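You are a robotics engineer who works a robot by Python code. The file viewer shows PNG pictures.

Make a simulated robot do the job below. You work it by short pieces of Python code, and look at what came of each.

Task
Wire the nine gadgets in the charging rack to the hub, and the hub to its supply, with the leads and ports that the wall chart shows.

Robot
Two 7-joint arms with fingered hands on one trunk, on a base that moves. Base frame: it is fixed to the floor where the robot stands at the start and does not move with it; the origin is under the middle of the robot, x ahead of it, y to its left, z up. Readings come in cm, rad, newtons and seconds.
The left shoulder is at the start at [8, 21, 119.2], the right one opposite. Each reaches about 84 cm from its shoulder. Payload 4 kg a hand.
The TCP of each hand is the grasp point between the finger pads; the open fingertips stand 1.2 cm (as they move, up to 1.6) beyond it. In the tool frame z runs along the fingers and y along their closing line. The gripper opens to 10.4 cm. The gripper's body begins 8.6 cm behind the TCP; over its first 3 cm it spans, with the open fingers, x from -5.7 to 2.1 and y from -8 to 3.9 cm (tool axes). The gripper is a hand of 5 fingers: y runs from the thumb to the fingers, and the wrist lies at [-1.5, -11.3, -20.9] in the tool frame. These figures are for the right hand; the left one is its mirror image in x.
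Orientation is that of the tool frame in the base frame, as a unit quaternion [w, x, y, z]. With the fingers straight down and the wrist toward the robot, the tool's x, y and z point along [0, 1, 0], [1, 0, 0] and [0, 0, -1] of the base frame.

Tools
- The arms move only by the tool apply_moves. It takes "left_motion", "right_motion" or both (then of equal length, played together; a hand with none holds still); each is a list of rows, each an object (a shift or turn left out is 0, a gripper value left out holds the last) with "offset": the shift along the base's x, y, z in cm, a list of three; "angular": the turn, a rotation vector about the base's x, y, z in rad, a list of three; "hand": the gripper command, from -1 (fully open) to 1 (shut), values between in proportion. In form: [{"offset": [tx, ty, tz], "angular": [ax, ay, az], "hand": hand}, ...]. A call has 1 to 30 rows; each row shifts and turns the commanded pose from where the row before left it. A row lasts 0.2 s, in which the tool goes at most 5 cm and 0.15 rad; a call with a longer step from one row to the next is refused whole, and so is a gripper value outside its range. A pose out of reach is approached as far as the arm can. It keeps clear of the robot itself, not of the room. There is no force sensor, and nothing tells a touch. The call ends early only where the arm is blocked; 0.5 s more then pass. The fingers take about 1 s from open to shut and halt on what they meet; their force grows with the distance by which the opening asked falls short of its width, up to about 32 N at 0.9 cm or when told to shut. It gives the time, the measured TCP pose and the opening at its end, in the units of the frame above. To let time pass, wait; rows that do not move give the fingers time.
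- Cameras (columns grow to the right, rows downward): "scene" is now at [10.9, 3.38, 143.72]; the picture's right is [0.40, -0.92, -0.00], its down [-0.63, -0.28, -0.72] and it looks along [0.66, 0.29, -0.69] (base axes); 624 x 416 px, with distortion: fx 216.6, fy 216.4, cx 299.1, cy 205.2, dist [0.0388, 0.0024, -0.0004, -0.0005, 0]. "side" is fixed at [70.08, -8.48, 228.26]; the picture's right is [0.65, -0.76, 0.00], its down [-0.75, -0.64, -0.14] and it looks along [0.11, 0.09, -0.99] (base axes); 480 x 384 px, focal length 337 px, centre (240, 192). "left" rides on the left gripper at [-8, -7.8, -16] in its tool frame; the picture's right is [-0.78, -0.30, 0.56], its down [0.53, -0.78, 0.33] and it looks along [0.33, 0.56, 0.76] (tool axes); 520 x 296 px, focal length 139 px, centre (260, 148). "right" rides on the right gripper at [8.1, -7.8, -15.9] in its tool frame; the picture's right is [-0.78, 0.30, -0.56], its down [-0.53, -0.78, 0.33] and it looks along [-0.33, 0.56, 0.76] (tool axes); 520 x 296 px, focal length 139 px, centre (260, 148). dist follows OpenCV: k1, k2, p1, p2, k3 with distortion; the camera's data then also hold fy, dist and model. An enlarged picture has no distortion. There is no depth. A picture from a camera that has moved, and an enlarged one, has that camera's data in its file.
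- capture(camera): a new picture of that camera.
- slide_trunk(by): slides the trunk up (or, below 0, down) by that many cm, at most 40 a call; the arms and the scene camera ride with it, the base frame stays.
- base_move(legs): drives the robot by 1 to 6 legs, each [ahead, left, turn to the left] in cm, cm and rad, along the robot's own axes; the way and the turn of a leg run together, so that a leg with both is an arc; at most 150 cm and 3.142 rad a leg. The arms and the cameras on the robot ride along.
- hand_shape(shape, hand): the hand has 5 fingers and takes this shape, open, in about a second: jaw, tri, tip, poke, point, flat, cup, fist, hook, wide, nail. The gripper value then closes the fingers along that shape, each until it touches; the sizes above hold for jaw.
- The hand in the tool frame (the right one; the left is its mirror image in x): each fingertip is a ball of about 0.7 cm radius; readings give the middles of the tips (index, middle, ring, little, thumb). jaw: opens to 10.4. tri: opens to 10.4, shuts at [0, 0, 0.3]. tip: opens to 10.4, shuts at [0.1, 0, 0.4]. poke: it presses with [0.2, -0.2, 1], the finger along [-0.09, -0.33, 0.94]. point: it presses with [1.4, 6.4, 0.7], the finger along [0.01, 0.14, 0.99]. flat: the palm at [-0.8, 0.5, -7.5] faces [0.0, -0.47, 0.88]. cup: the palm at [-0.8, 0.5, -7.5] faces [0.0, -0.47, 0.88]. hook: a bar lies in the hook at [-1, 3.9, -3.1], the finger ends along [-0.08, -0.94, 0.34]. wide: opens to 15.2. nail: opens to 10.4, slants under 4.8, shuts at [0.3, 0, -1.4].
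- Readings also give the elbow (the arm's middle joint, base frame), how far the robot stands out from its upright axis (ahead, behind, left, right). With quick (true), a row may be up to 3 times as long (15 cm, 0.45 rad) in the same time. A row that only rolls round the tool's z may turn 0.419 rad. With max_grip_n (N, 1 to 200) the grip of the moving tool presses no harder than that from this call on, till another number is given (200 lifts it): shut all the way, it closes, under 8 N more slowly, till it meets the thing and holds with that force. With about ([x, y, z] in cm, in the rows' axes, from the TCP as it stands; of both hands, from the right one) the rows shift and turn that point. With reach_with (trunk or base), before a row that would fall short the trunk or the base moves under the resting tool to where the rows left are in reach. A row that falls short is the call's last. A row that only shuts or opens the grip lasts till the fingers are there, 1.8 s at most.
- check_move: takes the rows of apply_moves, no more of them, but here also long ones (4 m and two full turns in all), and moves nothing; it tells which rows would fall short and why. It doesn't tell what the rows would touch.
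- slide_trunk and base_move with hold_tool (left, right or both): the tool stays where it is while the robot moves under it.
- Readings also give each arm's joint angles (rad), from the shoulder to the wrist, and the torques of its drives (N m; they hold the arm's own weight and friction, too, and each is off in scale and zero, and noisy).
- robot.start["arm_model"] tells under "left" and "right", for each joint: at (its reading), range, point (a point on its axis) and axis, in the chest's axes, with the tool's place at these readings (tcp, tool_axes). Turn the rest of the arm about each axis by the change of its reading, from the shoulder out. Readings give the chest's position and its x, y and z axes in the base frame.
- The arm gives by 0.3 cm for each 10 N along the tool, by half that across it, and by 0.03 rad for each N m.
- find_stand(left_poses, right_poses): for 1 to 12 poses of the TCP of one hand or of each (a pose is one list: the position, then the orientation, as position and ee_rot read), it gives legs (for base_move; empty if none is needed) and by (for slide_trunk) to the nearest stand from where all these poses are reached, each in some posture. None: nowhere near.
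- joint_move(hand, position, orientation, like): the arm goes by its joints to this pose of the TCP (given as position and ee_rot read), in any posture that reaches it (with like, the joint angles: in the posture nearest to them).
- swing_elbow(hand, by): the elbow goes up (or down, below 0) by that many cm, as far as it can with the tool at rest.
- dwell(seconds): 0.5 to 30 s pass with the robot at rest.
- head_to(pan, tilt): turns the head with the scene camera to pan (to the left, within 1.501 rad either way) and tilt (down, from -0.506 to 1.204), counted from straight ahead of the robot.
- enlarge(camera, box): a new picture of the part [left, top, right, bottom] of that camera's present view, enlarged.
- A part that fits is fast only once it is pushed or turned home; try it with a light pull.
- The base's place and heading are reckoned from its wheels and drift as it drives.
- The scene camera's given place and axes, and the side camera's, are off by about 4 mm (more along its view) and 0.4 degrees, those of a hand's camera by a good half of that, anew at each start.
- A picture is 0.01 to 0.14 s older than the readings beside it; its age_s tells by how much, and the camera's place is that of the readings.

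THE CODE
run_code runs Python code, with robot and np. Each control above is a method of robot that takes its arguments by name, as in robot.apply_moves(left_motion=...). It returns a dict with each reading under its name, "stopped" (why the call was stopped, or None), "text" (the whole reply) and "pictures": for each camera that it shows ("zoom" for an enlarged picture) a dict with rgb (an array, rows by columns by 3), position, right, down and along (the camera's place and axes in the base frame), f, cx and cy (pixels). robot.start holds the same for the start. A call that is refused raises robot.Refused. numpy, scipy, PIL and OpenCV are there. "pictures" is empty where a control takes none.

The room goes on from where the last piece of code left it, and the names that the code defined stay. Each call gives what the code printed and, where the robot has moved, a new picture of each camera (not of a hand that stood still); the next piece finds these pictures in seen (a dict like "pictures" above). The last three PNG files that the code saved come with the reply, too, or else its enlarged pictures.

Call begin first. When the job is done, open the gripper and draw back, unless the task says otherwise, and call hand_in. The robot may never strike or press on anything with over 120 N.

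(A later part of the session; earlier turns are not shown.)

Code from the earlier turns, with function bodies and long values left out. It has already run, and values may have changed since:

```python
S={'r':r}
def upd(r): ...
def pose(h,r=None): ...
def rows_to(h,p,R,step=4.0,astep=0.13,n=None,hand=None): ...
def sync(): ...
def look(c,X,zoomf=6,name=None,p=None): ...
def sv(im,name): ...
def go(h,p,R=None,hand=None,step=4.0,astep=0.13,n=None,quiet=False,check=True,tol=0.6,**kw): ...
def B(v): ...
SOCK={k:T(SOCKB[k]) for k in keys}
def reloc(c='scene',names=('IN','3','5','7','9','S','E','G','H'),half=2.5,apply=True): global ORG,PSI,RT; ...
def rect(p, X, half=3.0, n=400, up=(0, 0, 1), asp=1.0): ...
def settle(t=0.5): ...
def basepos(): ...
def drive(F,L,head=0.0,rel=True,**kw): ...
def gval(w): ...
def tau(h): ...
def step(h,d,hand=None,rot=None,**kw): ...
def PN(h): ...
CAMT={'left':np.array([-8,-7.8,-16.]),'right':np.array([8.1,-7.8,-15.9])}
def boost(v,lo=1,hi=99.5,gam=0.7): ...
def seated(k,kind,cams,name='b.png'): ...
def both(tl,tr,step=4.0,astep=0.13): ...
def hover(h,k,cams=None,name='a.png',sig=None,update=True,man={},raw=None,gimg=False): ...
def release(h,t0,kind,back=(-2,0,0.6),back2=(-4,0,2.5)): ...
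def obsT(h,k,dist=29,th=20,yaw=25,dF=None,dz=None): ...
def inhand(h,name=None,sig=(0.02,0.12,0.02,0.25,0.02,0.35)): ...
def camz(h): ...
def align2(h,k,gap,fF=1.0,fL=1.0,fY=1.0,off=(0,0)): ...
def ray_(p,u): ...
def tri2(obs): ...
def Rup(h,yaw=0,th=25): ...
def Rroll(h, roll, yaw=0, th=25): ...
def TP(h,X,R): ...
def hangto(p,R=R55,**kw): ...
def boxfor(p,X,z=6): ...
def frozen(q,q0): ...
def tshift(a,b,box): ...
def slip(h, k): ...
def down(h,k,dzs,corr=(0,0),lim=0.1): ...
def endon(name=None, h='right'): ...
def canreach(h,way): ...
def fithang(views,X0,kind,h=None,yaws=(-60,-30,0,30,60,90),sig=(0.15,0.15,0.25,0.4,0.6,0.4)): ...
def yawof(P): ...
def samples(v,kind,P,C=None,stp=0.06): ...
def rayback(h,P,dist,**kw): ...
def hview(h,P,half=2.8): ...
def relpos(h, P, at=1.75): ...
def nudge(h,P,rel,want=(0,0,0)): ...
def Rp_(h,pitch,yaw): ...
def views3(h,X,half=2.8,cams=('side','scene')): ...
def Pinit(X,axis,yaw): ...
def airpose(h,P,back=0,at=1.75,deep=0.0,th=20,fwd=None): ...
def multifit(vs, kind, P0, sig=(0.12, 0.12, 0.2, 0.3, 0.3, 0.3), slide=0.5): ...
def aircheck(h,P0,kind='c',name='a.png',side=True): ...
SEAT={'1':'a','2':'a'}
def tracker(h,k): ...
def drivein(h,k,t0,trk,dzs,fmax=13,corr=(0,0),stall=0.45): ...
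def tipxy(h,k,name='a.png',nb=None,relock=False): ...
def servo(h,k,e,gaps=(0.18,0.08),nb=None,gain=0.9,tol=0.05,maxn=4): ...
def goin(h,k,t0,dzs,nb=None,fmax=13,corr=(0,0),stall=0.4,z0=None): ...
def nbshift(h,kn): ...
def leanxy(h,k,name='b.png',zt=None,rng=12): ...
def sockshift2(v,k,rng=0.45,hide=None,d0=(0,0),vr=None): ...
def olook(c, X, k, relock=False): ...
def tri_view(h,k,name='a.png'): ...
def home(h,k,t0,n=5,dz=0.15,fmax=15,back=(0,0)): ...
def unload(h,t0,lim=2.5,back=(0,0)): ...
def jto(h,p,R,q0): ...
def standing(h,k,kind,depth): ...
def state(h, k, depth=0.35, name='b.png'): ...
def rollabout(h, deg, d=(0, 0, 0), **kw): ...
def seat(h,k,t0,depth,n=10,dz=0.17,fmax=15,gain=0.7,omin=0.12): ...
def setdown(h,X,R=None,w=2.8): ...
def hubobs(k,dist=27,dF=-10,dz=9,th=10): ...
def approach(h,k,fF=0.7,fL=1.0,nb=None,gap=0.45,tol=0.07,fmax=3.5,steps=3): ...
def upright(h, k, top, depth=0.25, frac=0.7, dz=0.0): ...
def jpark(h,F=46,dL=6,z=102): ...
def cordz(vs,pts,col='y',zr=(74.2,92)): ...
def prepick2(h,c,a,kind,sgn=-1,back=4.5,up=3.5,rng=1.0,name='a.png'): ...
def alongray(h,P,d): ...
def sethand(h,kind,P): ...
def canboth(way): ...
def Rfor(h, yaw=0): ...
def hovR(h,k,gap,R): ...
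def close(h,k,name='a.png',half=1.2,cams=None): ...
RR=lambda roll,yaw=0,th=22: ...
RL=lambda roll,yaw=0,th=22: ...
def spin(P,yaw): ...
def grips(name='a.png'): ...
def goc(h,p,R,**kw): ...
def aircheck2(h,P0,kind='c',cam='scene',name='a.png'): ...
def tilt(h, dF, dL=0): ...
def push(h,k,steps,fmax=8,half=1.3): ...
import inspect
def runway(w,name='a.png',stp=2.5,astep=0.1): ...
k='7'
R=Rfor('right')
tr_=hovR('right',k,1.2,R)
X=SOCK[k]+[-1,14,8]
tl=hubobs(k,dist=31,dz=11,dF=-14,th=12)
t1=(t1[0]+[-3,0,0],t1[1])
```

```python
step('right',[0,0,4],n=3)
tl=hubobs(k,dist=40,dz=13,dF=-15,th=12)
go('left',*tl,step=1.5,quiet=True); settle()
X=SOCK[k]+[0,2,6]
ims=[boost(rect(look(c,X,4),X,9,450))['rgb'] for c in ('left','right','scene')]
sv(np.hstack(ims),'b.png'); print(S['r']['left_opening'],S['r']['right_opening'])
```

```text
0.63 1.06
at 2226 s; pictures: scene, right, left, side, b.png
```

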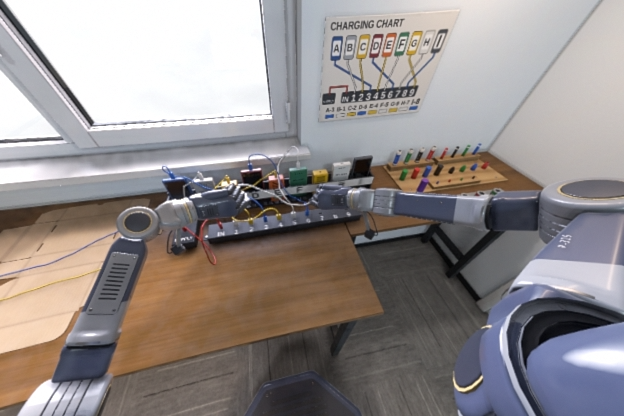

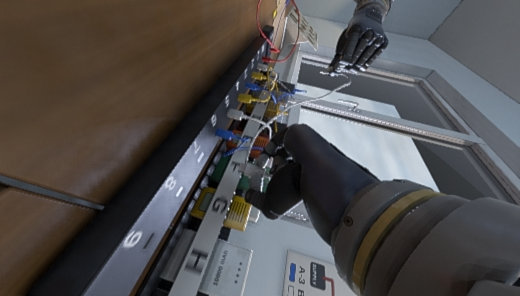

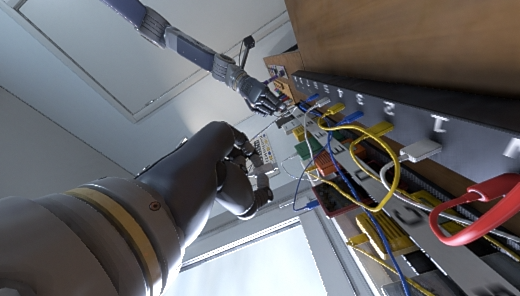

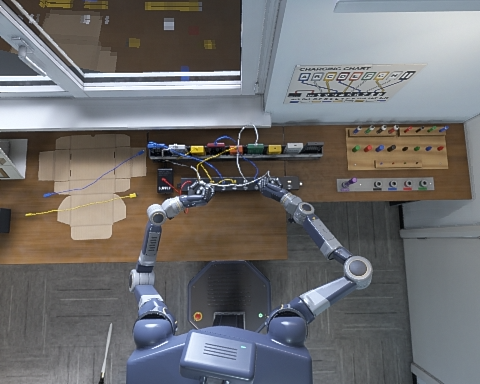

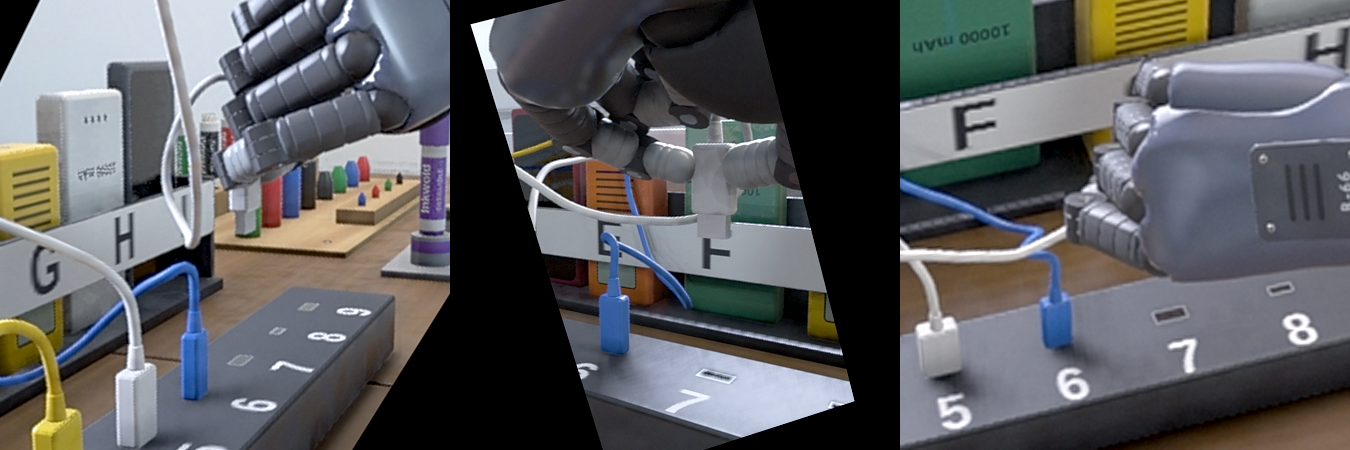

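```python
step('right',[0,0,-4.3],n=4); settle()
P=hover('right',k,sig=(0.08,0.08,0.05,0.3,0.3,0.3),name='b.png')
align2('right',k,0.45,fF=0.7)
e=tipxy('right',k,lockrng=0.25,nb='6'); print(e)
```

```text
right ref score 0.72 shift cm [0.03 0.04]
  left ref score 0.94 shift cm [-0.052  0.185]
  fit [(161, 0.94), (113, 0.88)] moved [ 0.167 -0.011  0.033] opening 1.06
tip-sock [-0.231  0.071  1.313]  lean of tip F -1.4 L -0.3 yaw -1.9
  observer lock 0.86 [-0.062  0.186]
tip offset F 0.008 L -0.049 gap own 0.50 obs 0.43 match 1.0 1.0
[ 0.008 -0.049  0.427]
at 2229 s; pictures: scene, right, side, b.png, a.png
```

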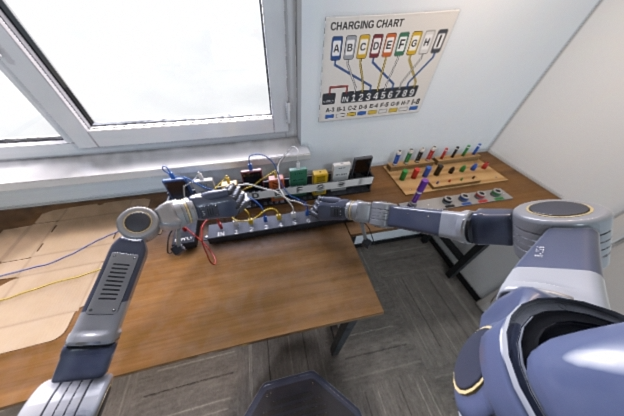

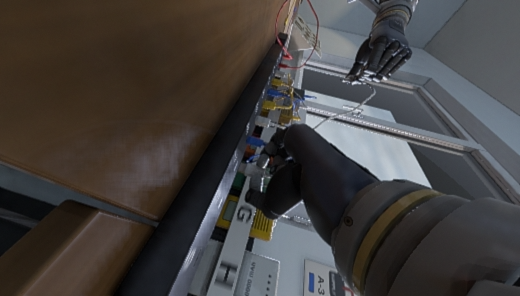

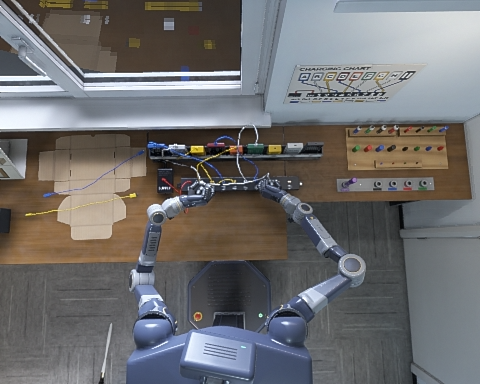

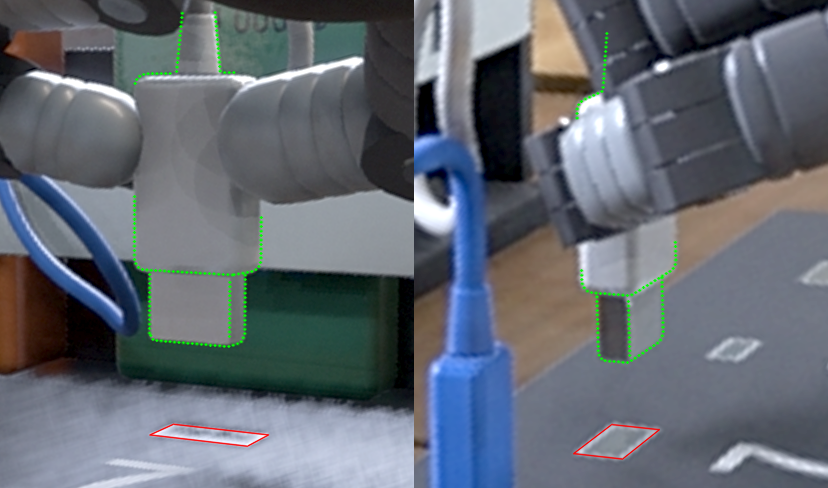

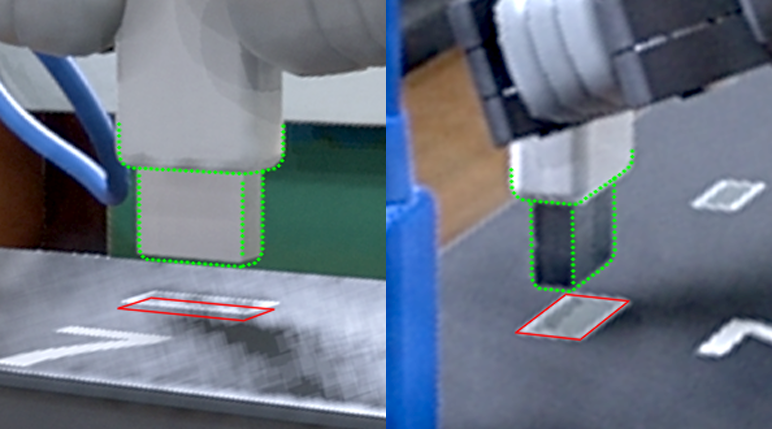

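```python
e=servo('right',k,e,gaps=(0.2,),maxn=3,tol=0.06,gain=0.8,nb='6')
t0=tau('right')
e,f=goin('right',k,t0,[e[2]+0.12]+[0.15]*3,corr=(-0.8*e[0],-0.8*e[1]),fmax=3.5,nb='6'); print(e,f,S['r']['right_opening'])
close('right',k,name='b.png')
```

```text
tip offset F -0.028 L 0.028 gap own 0.41 obs 0.28 match 1.0 0.97
cmd -0.40 f [0.5 0.4 0.4] open 1.06 tip offset F -0.004 L -0.074 gap own -0.05 obs -0.06 match 0.99 0.92
cmd -0.55 f [1.2 0.6 0.7] open 1.06 tip offset F -0.006 L -0.063 gap own -0.11 obs -0.13 match 1.0 0.95
cmd -0.70 f [-0.   0.5  2.5] open 1.07 tip offset F -0.019 L -0.055 gap own -0.39 obs -0.27 match 1.0 1.0
cmd -0.85 f [-0.9  0.6  4.5] open 1.06 tip offset F -0.027 L -0.014 gap own -0.39 obs -0.30 match 0.98 0.93
[-0.027 -0.014 -0.302] [-0.899  0.584  4.465] 1.06
at 2232 s; pictures: scene, right, side, a.png, b.png
```

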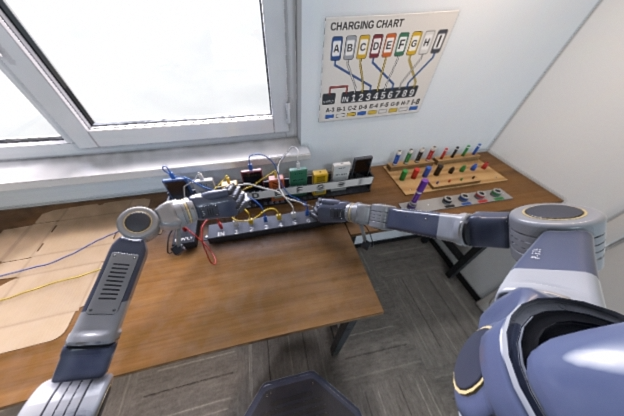

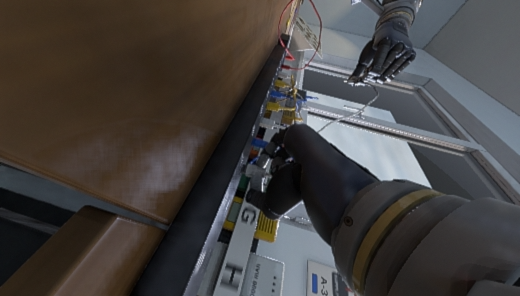

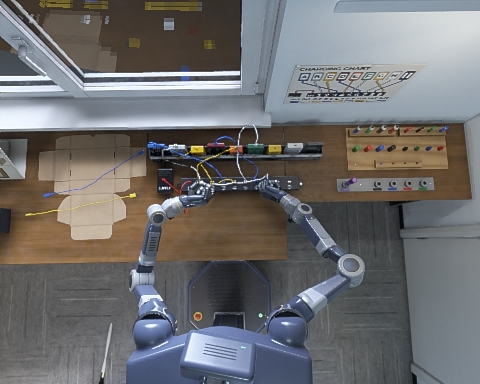

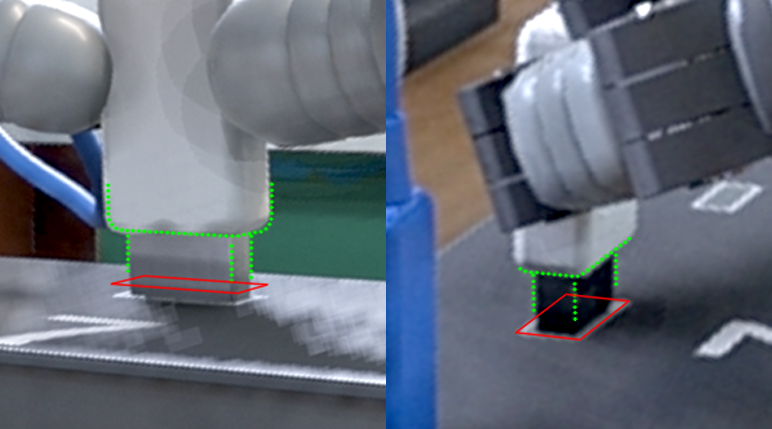

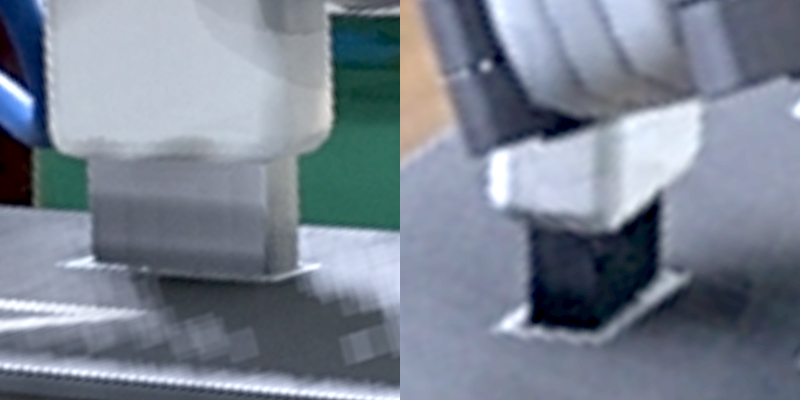

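```python
unload('right',t0)
step('right',[0,0,0],hand=gval(2.1)); settle()
P,rel=standing('right',k,'a',0.3)
top,d,b=state('right',k,0.3,name='a.png'); print(top,d,b, 'cam z',(pose('right')[0]+pose('right')[1]@CAMT['right']).round(1))
```

```text
own fit [(141, 0.99)] rel [-0.18  0.03  0.19] at [-0.15 -0.09  0.67]
[-0.36 -1.89] 0.2733333333333333 [np.float64(1.5), np.float64(1.0)] cam z [ 56.8 -74.   79.4]
at 2234 s; pictures: scene, right, side, b.png, a.png
```

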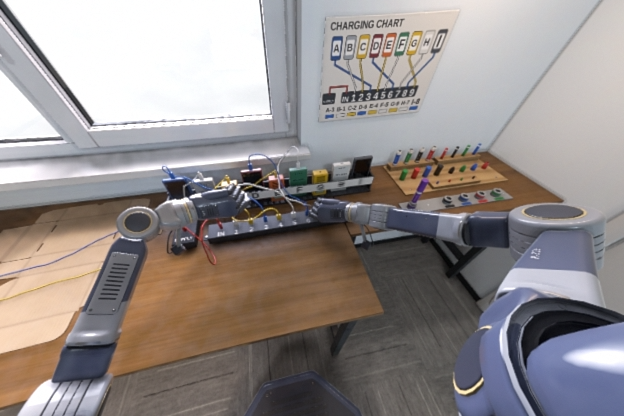

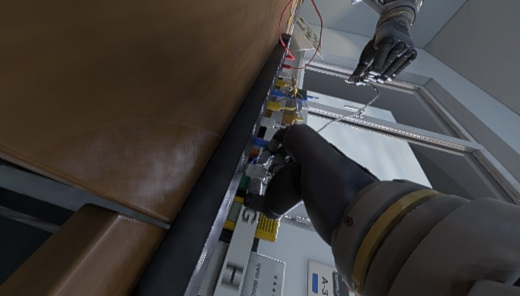

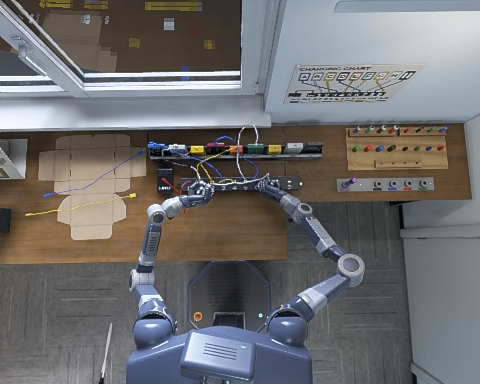

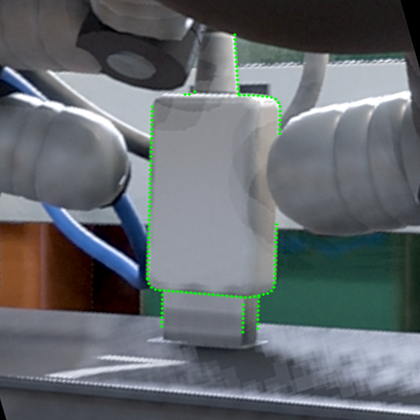

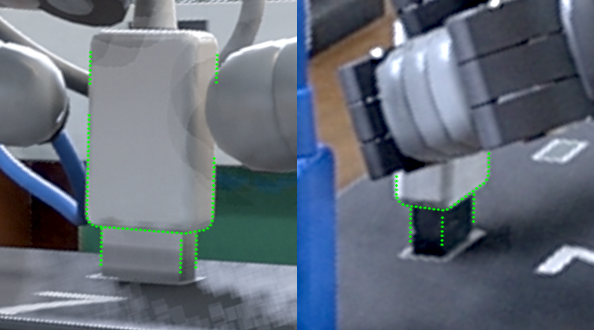

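```python
rollabout('right',1.5,d=(0.3,0.03,0.05))
step('right',[0,0,0],hand=1.0,max_grip_n=3); settle(); o1=S['r']['right_opening']
step('right',[0,0,0],hand=1.0,max_grip_n=20); settle(); print(o1,S['r']['right_opening'])
top,d,b=state('right',k,0.28,name='b.png'); print(top,d,b)
t0=tau('right')
d=seat('right',k,t0,d)
```

```text
1.19 0.97
[0.267 0.712] 0.28 [np.float64(-0.5), np.float64(-0.5)]
  f [0.5 0.  3.3] depth 0.31 top [ 1.7 -0.2] pinch z 2.47 open 0.97
  f [-0.3 -0.5  5.8] depth 0.33 top [1.8 1. ] pinch z 2.40 open 0.97
  f [ 1.3 -0.2  6.9] depth 0.41 top [1.8 1. ] pinch z 2.25 open 0.97
  f [ 1.  -0.3  8.5] depth 0.48 top [0.5 1.4] pinch z 2.26 open 0.95
  f [2.1 0.1 9. ] depth 0.51 top [-0.9 -0.5] pinch z 2.11 open 0.95
  f [ 0.3 -0.9 10.3] depth 0.52 top [-0.9 -0.5] pinch z 2.08 open 0.95
  f [ 0.7 -0.7  9.5] depth 0.69 top [2.6 0.2] pinch z 1.88 open 0.95
  f [ 1.7 -0.3  9. ] depth 1.00 top [ 0.8 -0.7] pinch z 1.78 open 0.94
  f [ 1.  -0.  12.1] depth 1.05 top [ 0.6 -0.2] pinch z 1.83 open 0.95
  f [ 2.3  0.  14. ] depth 1.04 top [2.2 1.2] pinch z 1.59 open 0.95
at 2244 s; pictures: scene, right, side, b.png, a.png
```

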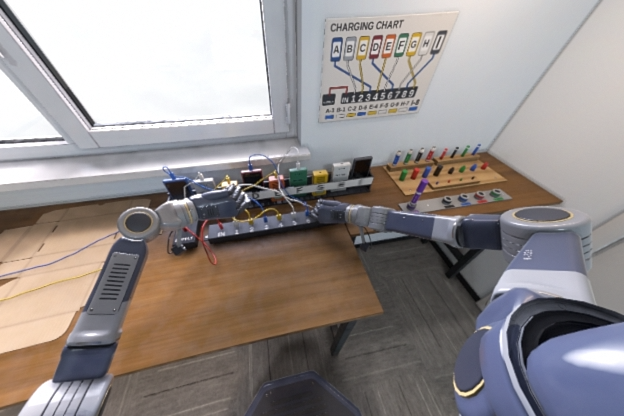

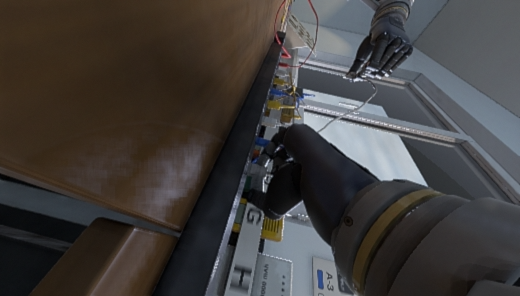

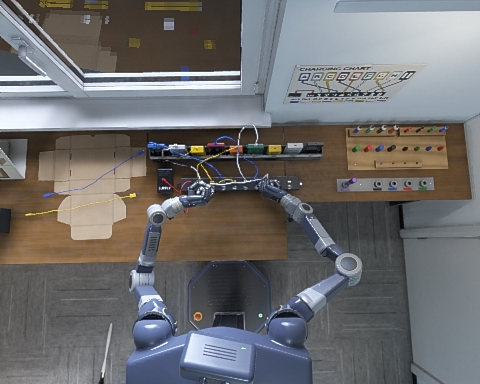

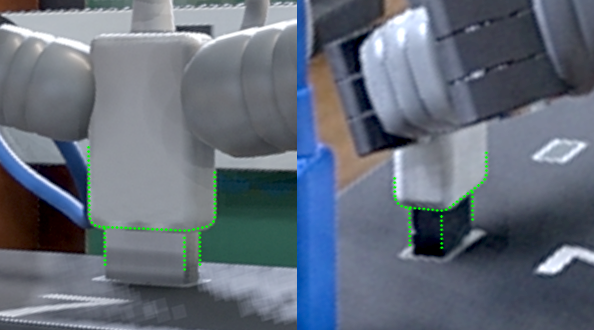

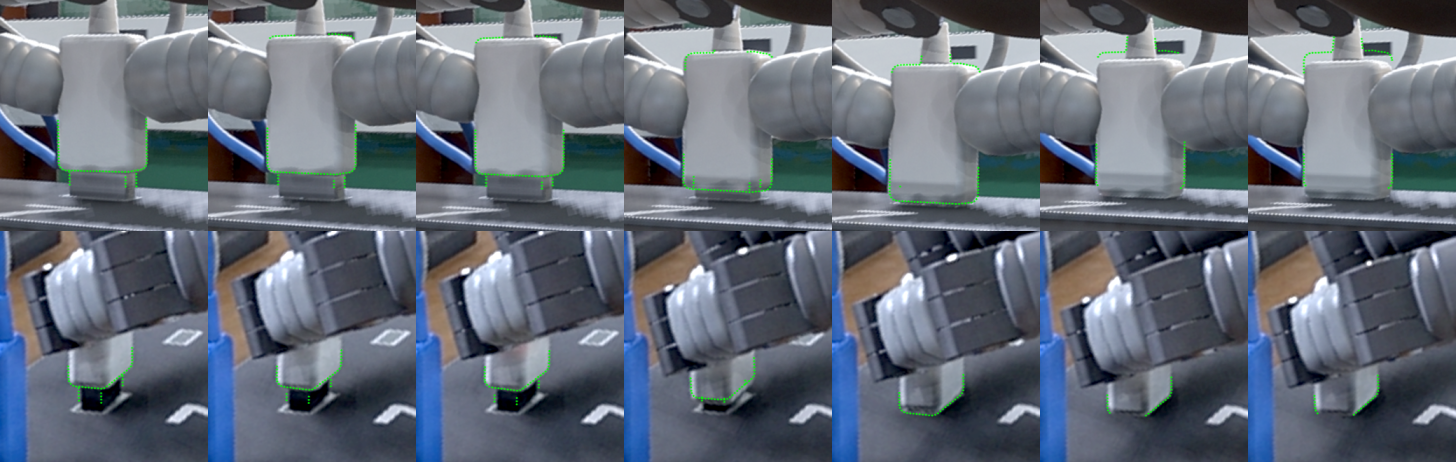

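```python
release('right',t0,'a'); SEAT['7']='a'; print(SEAT)
seated('7','a',('right','left','scene'),name='b.png')
```

```text
{'1': 'a', '2': 'a', '3': 'c', 'A': 'c', 'S': 'o', 'IN': 'o', '4': 'a', 'E': 'o', '5': 'a', 'F': 'c', '6': 'c', 'D': 'c', '7': 'a'}
at 2249 s; pictures: scene, right, side, b.png
```

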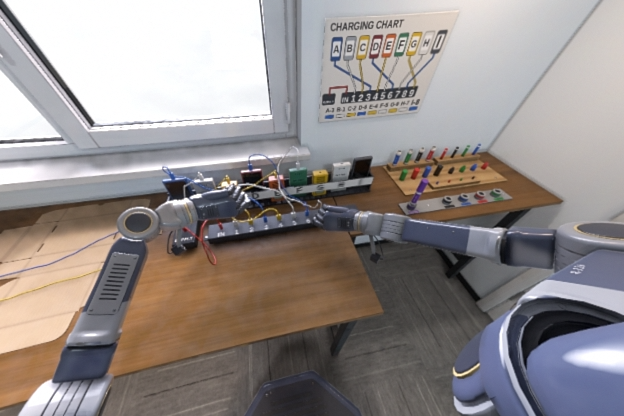

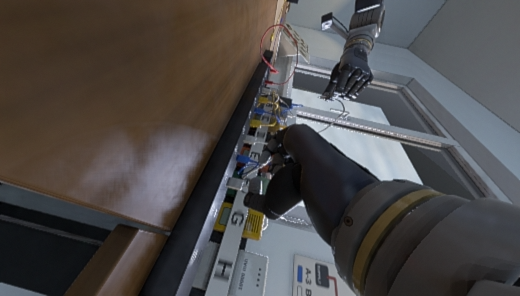

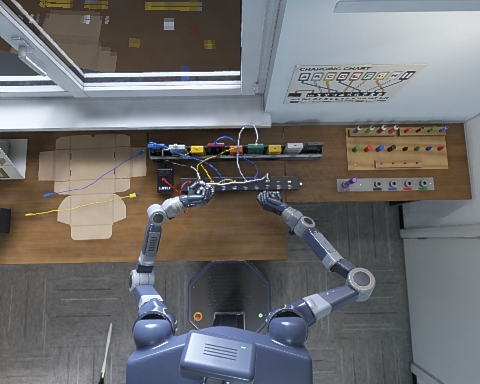

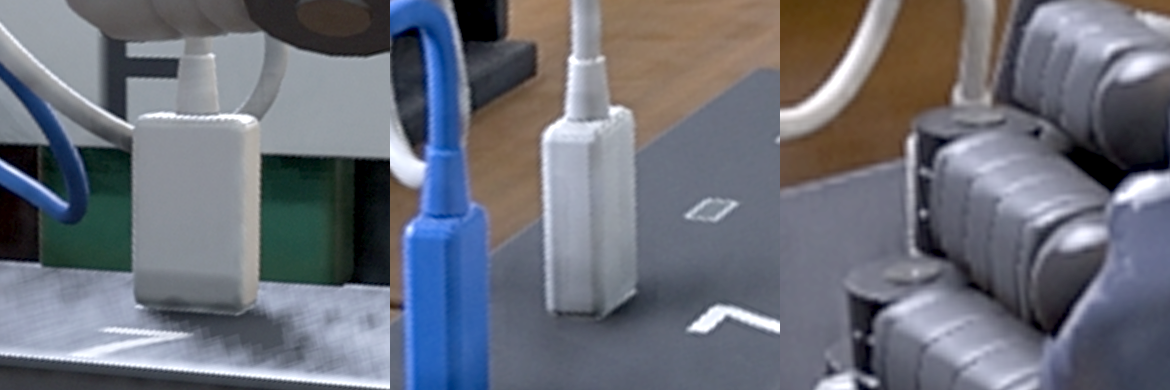

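```python
step('right',[-6,-2,6],n=4)
both(TP('left',[66,-47,106],RL(0,-8,20)),TP('right',[54,-72,104],RR(0,10)),step=2.5); print(S['r']['left_opening'])
upd(robot.slide_trunk(by=6,hold_tool='both')); settle(); sync()
drive(10.3,-67,rel=False); print(S['r']['left_opening'])
upd(robot.head_to(pan=0.0,tilt=0.8))
reloc(names=('8','9','G','H','I')); print(basepos()); grips('a.png')
```

```text
left p [ 67.417 -47.135 105.72 ] err [-0.007  0.065  0.009] rot err deg [-0.267  0.042 -0.077] open 0.6 q [ 0.393  0.92  -0.871  1.881  0.757 -1.026 -1.194]
right p [ 55.49  -71.632 103.62 ] err [ 0.085  0.12  -0.041] rot err deg [ 0.177 -0.206  0.093] open 2.05 q [ 1.669  0.991 -1.136  2.046 -1.19   1.14   1.148]
0.6
base (array([ 10.532, -67.956]), np.float64(0.000673329196553607))
0.6
reloc n 4 deg 0.158 shift [-0.025 -0.215] res 0.033
(array([ 10.589, -67.543]), np.float64(-0.0020873497525117912))
inhand [(103, 1.0)] [ 0.024 -0.117 -0.067]
left axis [-0.96 -0.07  0.26] rel [-0.05 -0.06  0.45] open 0.6
at 2261 s; pictures: scene, right, left, side, a.png
```

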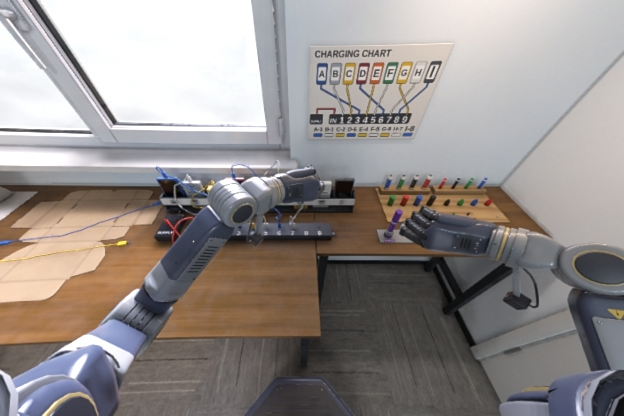

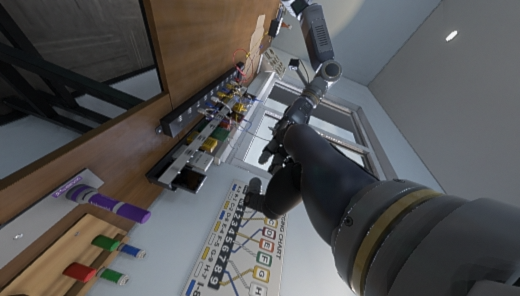

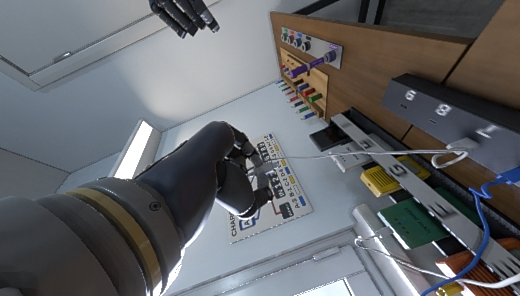

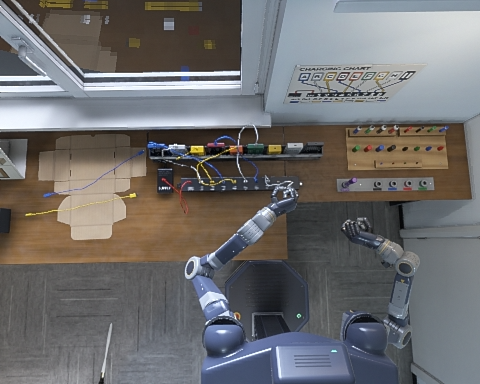

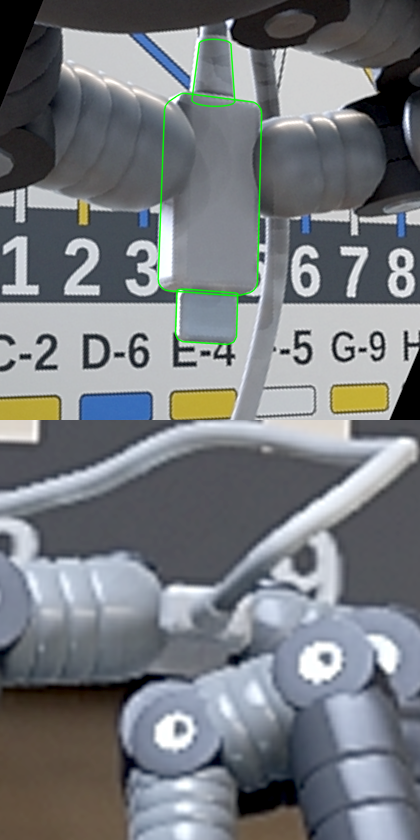

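```python
h='left'; k='H'
step(h,[0,0,0],hand=1.0,max_grip_n=13); settle(); inhand(h,None,sig=(0.05,0.12,0.05,0.25,0.05,0.35)); print(S['r']['left_opening'])
R=Rfor(h); print(R.round(2),np.degrees(np.arcsin(-R[2,2])))
tH=hovR(h,k,1.2,R); tr_=obsT('right',k,dist=29,th=15,dF=-12,dz=8.5)
print(tH[0],tH[0]+R@CAMT['left'],tr_[0]+tr_[1]@PN('right'))
kw=dict(left_motion=rows_to('left',*tH,n=8),right_motion=rows_to('right',*tr_,n=8)); print(robot.check_move(**kw)['text'][:300])
```

```text
inhand [(103, 1.0)] [ 0.006 -0.008  0.002]
0.57
[[ 0.26  0.07  0.96]
 [ 0.09 -0.99  0.05]
 [ 0.96  0.07 -0.26]] 15.30762067472863
[ 88.016 -76.684  91.581] [ 69.987 -70.395  87.548] [ 86.185 -91.732 100.42 ]
right hand would fall short: row 8 (row 8: joint 4 at its end (1 is at the shoulder); short by 0.7 cm and 0.0 rad; the last pose is in reach with the trunk moved by -5.0 cm; with reach_with the robot looks for a place from which the rows are in reach)
left fingertips at the last pose, as now bent (b
at 2263 s; pictures: scene, side, 6086_zoom.png
```

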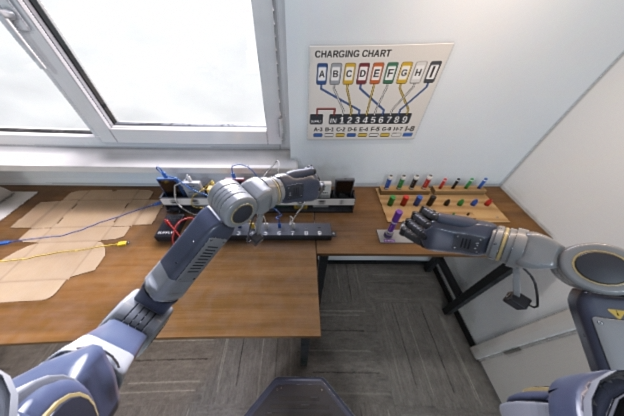

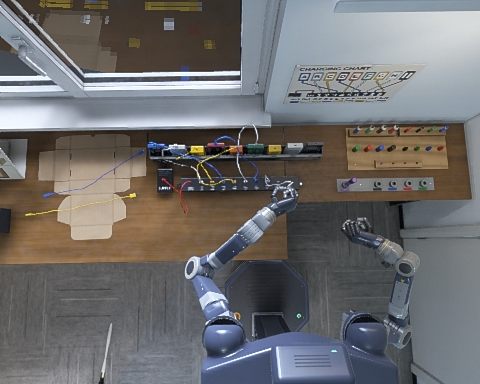

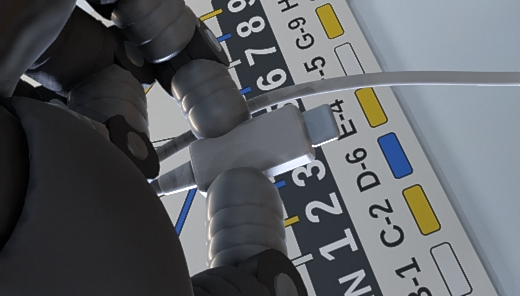

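```python
upd(robot.slide_trunk(by=-6,hold_tool='both')); settle(); sync()
tr_=obsT('right',k,dist=30,th=15,dF=-14.5,dz=8.5)
t1=(tH[0]+[-8,-4,10],R); t2=(tH[0]+[-1,-2,5],R)
both(t1,(tr_[0]+[-8,-4,3],tr_[1]),step=2.5)
both(t2,tr_,step=2); settle()
X=SOCK[k]+[-3,2,2]
ims=[boost(rect(look(c,X,3),X,13,500))['rgb'] for c in ('right','side','scene')]
sv(np.hstack(ims),'b.png'); print(S['r']['left_opening'])
```

```text
left p [ 80.18  -80.602 101.47 ] err [ 0.164  0.082 -0.111] rot err deg [-0.025 -0.182 -0.018] open 0.57 q [-0.108  1.007 -0.782  1.199  0.176 -0.609 -0.867]
right p [ 77.06  -96.105 103.31 ] err [0.054 0.011 0.053] rot err deg [-0.233  0.001 -0.022] open 2.05 q [ 0.876  1.246 -0.935  0.906 -0.949  1.335  0.468]
left p [ 87.054 -78.681  96.48 ] err [ 0.038  0.003 -0.101] rot err deg [-0.025 -0.182 -0.018] open 0.57 q [-0.099  1.094 -0.866  0.836  0.396 -0.302 -0.997]
right p [ 84.851 -92.14  100.24 ] err [-0.155 -0.024 -0.017] rot err deg [-0.233  0.001 -0.022] open 2.05 q [ 0.571  1.337 -0.911  0.457 -0.922  1.333  0.265]
0.57
at 2270 s; pictures: scene, right, left, side, b.png
```

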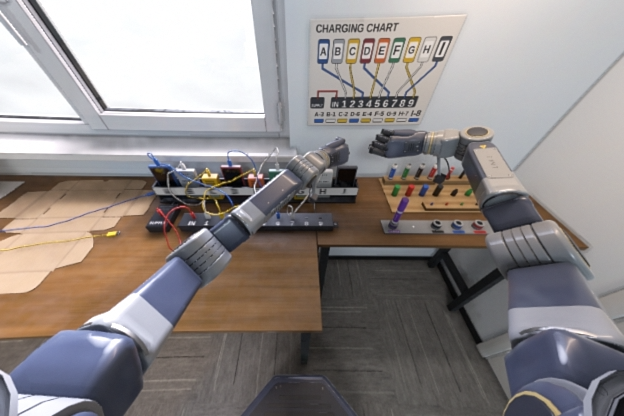

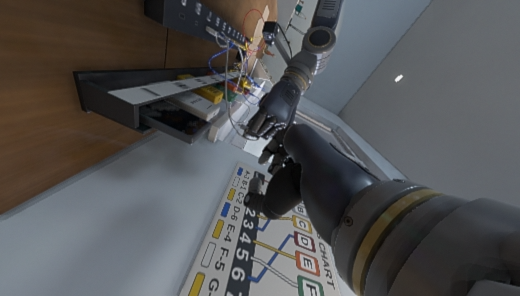

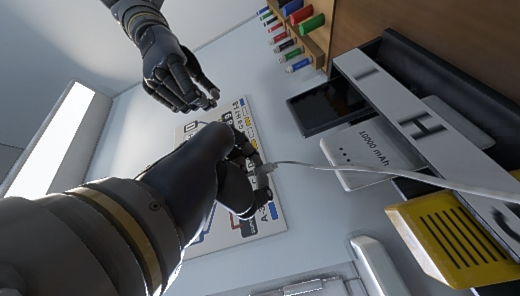

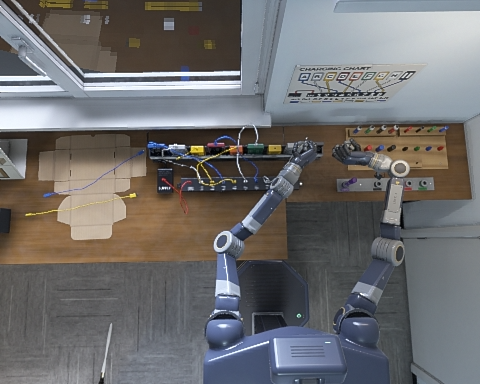

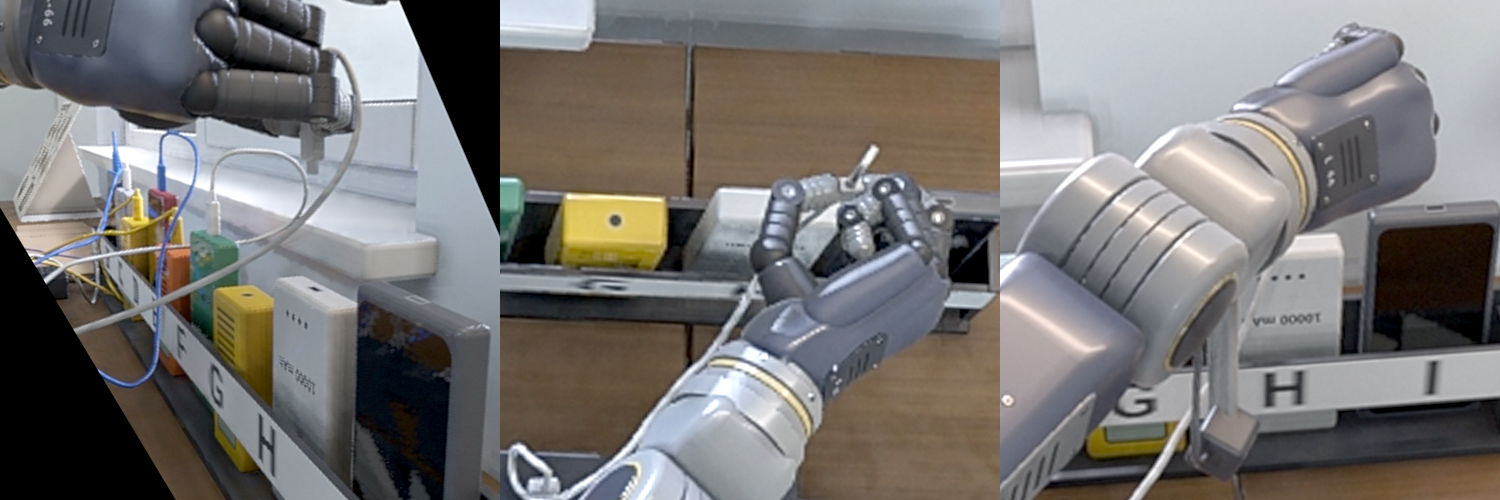

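```python
go(h,tH[0]+[-0.5,-3.5,3.5],R,step=1.5,quiet=True)
go(h,tH[0]+[0,-3.5,1.6],R,step=1.0,quiet=True); settle()
def around(k,cams,half=7,name='b.png',off=(-1,0,2),z=4):
    X=SOCK[k]+np.array(off,float); sv(np.hstack([boost(rect(look(c,X,z),X,half,480))['rgb'] for c in cams]),name)
around(k,('right','left','side'))
```

```text
at 2272 s; pictures: scene, left, side, b.png
```

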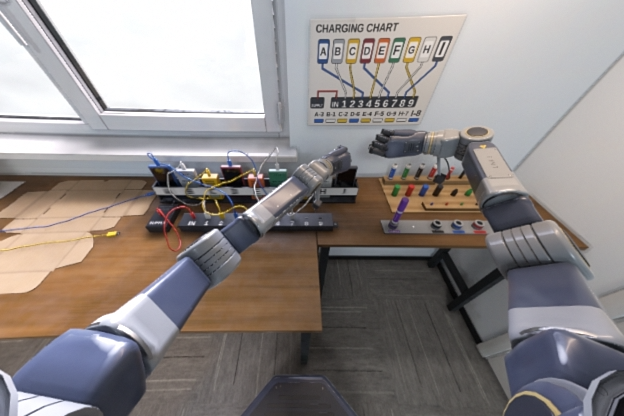

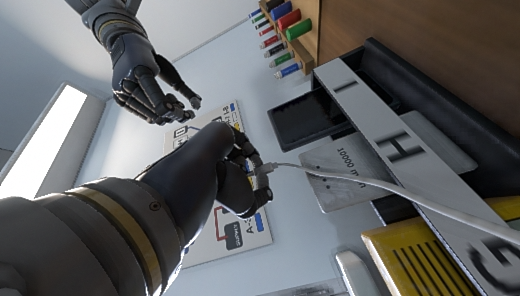

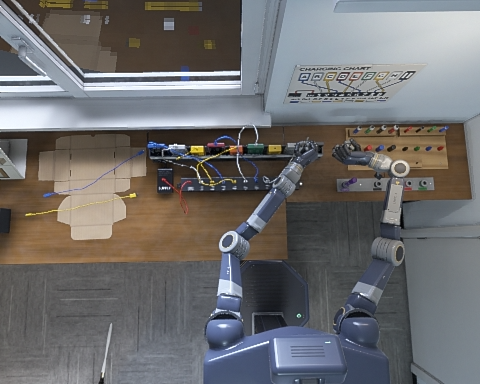

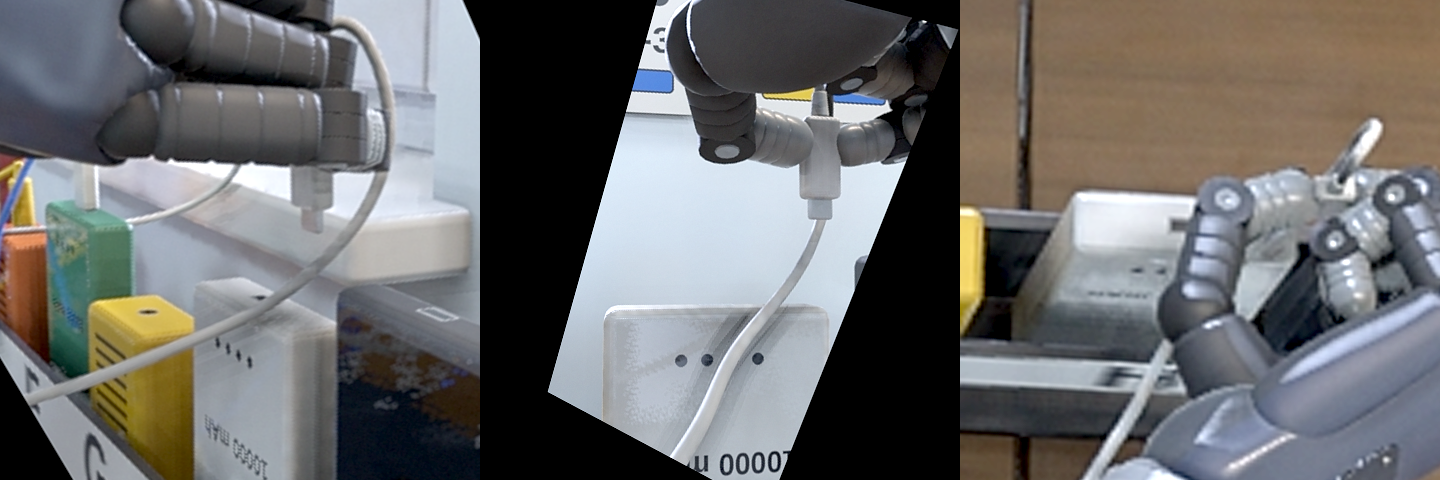

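```python
go(h,tH[0]+[0,-3.0,3.5],R,step=1.5,quiet=True)
go(h,tH[0]+[0,4.3,3.5],R,step=1.5,quiet=True)
go(h,tH[0]+[0.5,4.3,-0.2],R,step=1.0,quiet=True); settle()
around(k,('right','left','side'),off=(-1,2,1),name='a.png')
go(h,tH[0]+[0.2,0,-0.1],R,step=1.0,quiet=True); settle()
around(k,('right','left','side'),off=(-1,0,1)); print(S['r']['left_opening'])
```

```text
0.57
at 2279 s; pictures: scene, left, side, a.png, b.png
```

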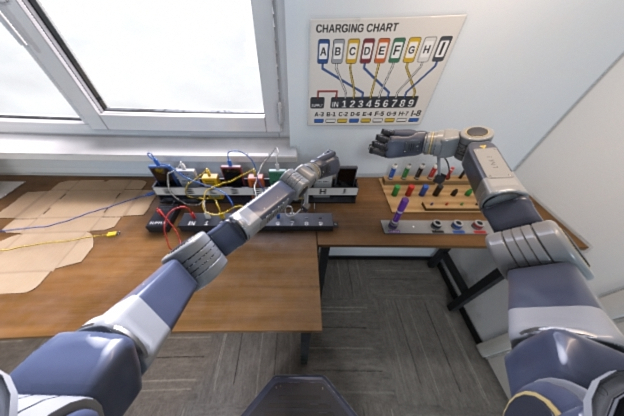

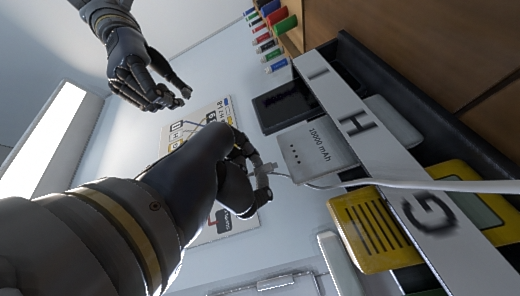

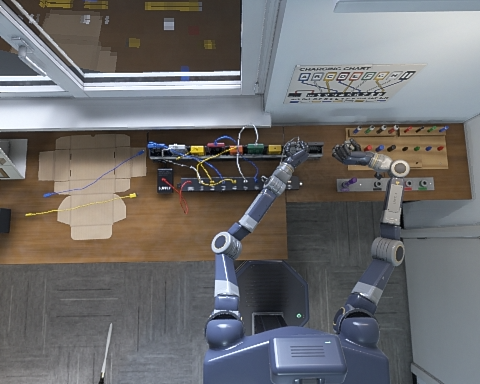

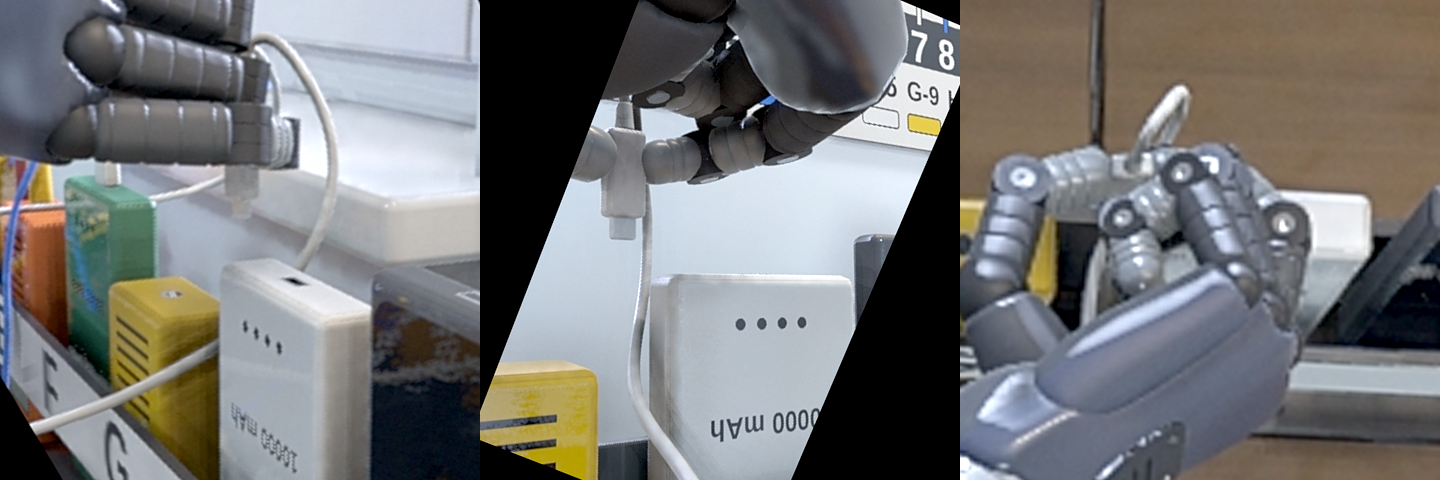

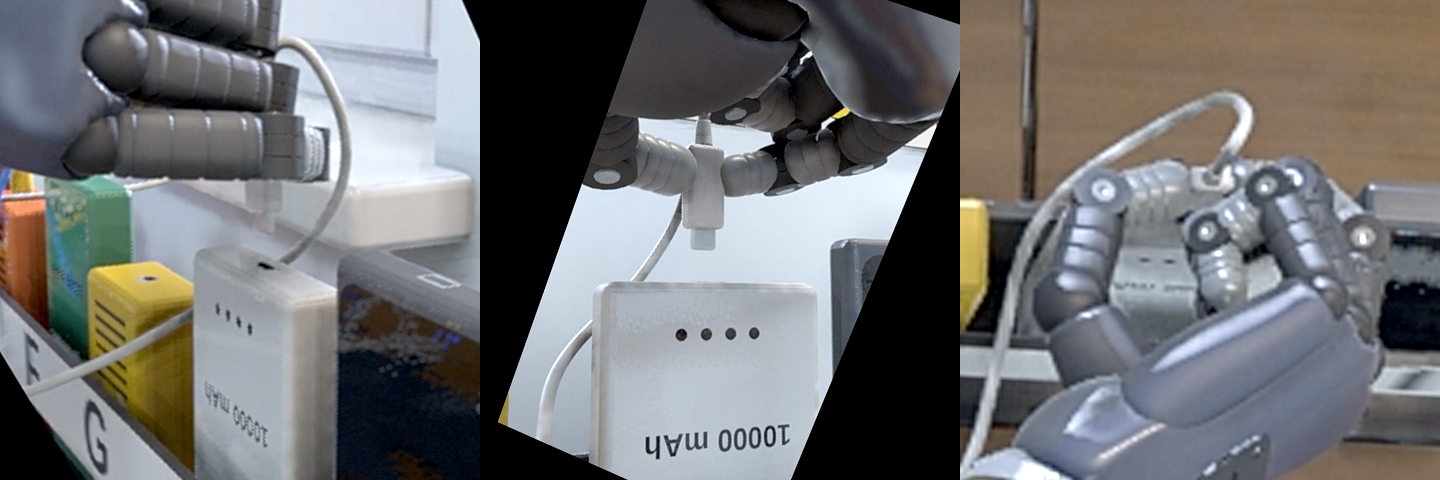

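```python
step(h,[0,0,0],hand=1.0,max_grip_n=15); settle(); inhand(h,None,sig=(0.05,0.12,0.05,0.25,0.05,0.35))
P=hover(h,k,sig=(0.08,0.08,0.05,0.3,0.3,0.3),name='b.png')
align2(h,k,0.5)
e=tipxy(h,k,lockrng=0.25); print(e)
```

```text
inhand [(101, 0.98)] [-0.049 -0.018  0.391]
  left ref score 0.9 shift cm [0.008 0.251]
  right ref score 0.94 shift cm [-0.157 -0.105]
  fit [(99, 0.99), (68, 0.47)] moved [ 0.043 -0.005  0.249] opening 0.55
tip-sock [0.406 0.254 0.938]  lean of tip F -1.8 L 6.4 yaw 0.3
  own lock 0.9 [-0.029  0.144]
  observer lock 0.9 [-0.195 -0.105]
tip offset F -0.451 L -0.075 gap own 0.58 obs 0.49 match 0.62 0.75
[-0.451 -0.075  0.485]
at 2282 s; pictures: scene, left, side, b.png, a.png
```

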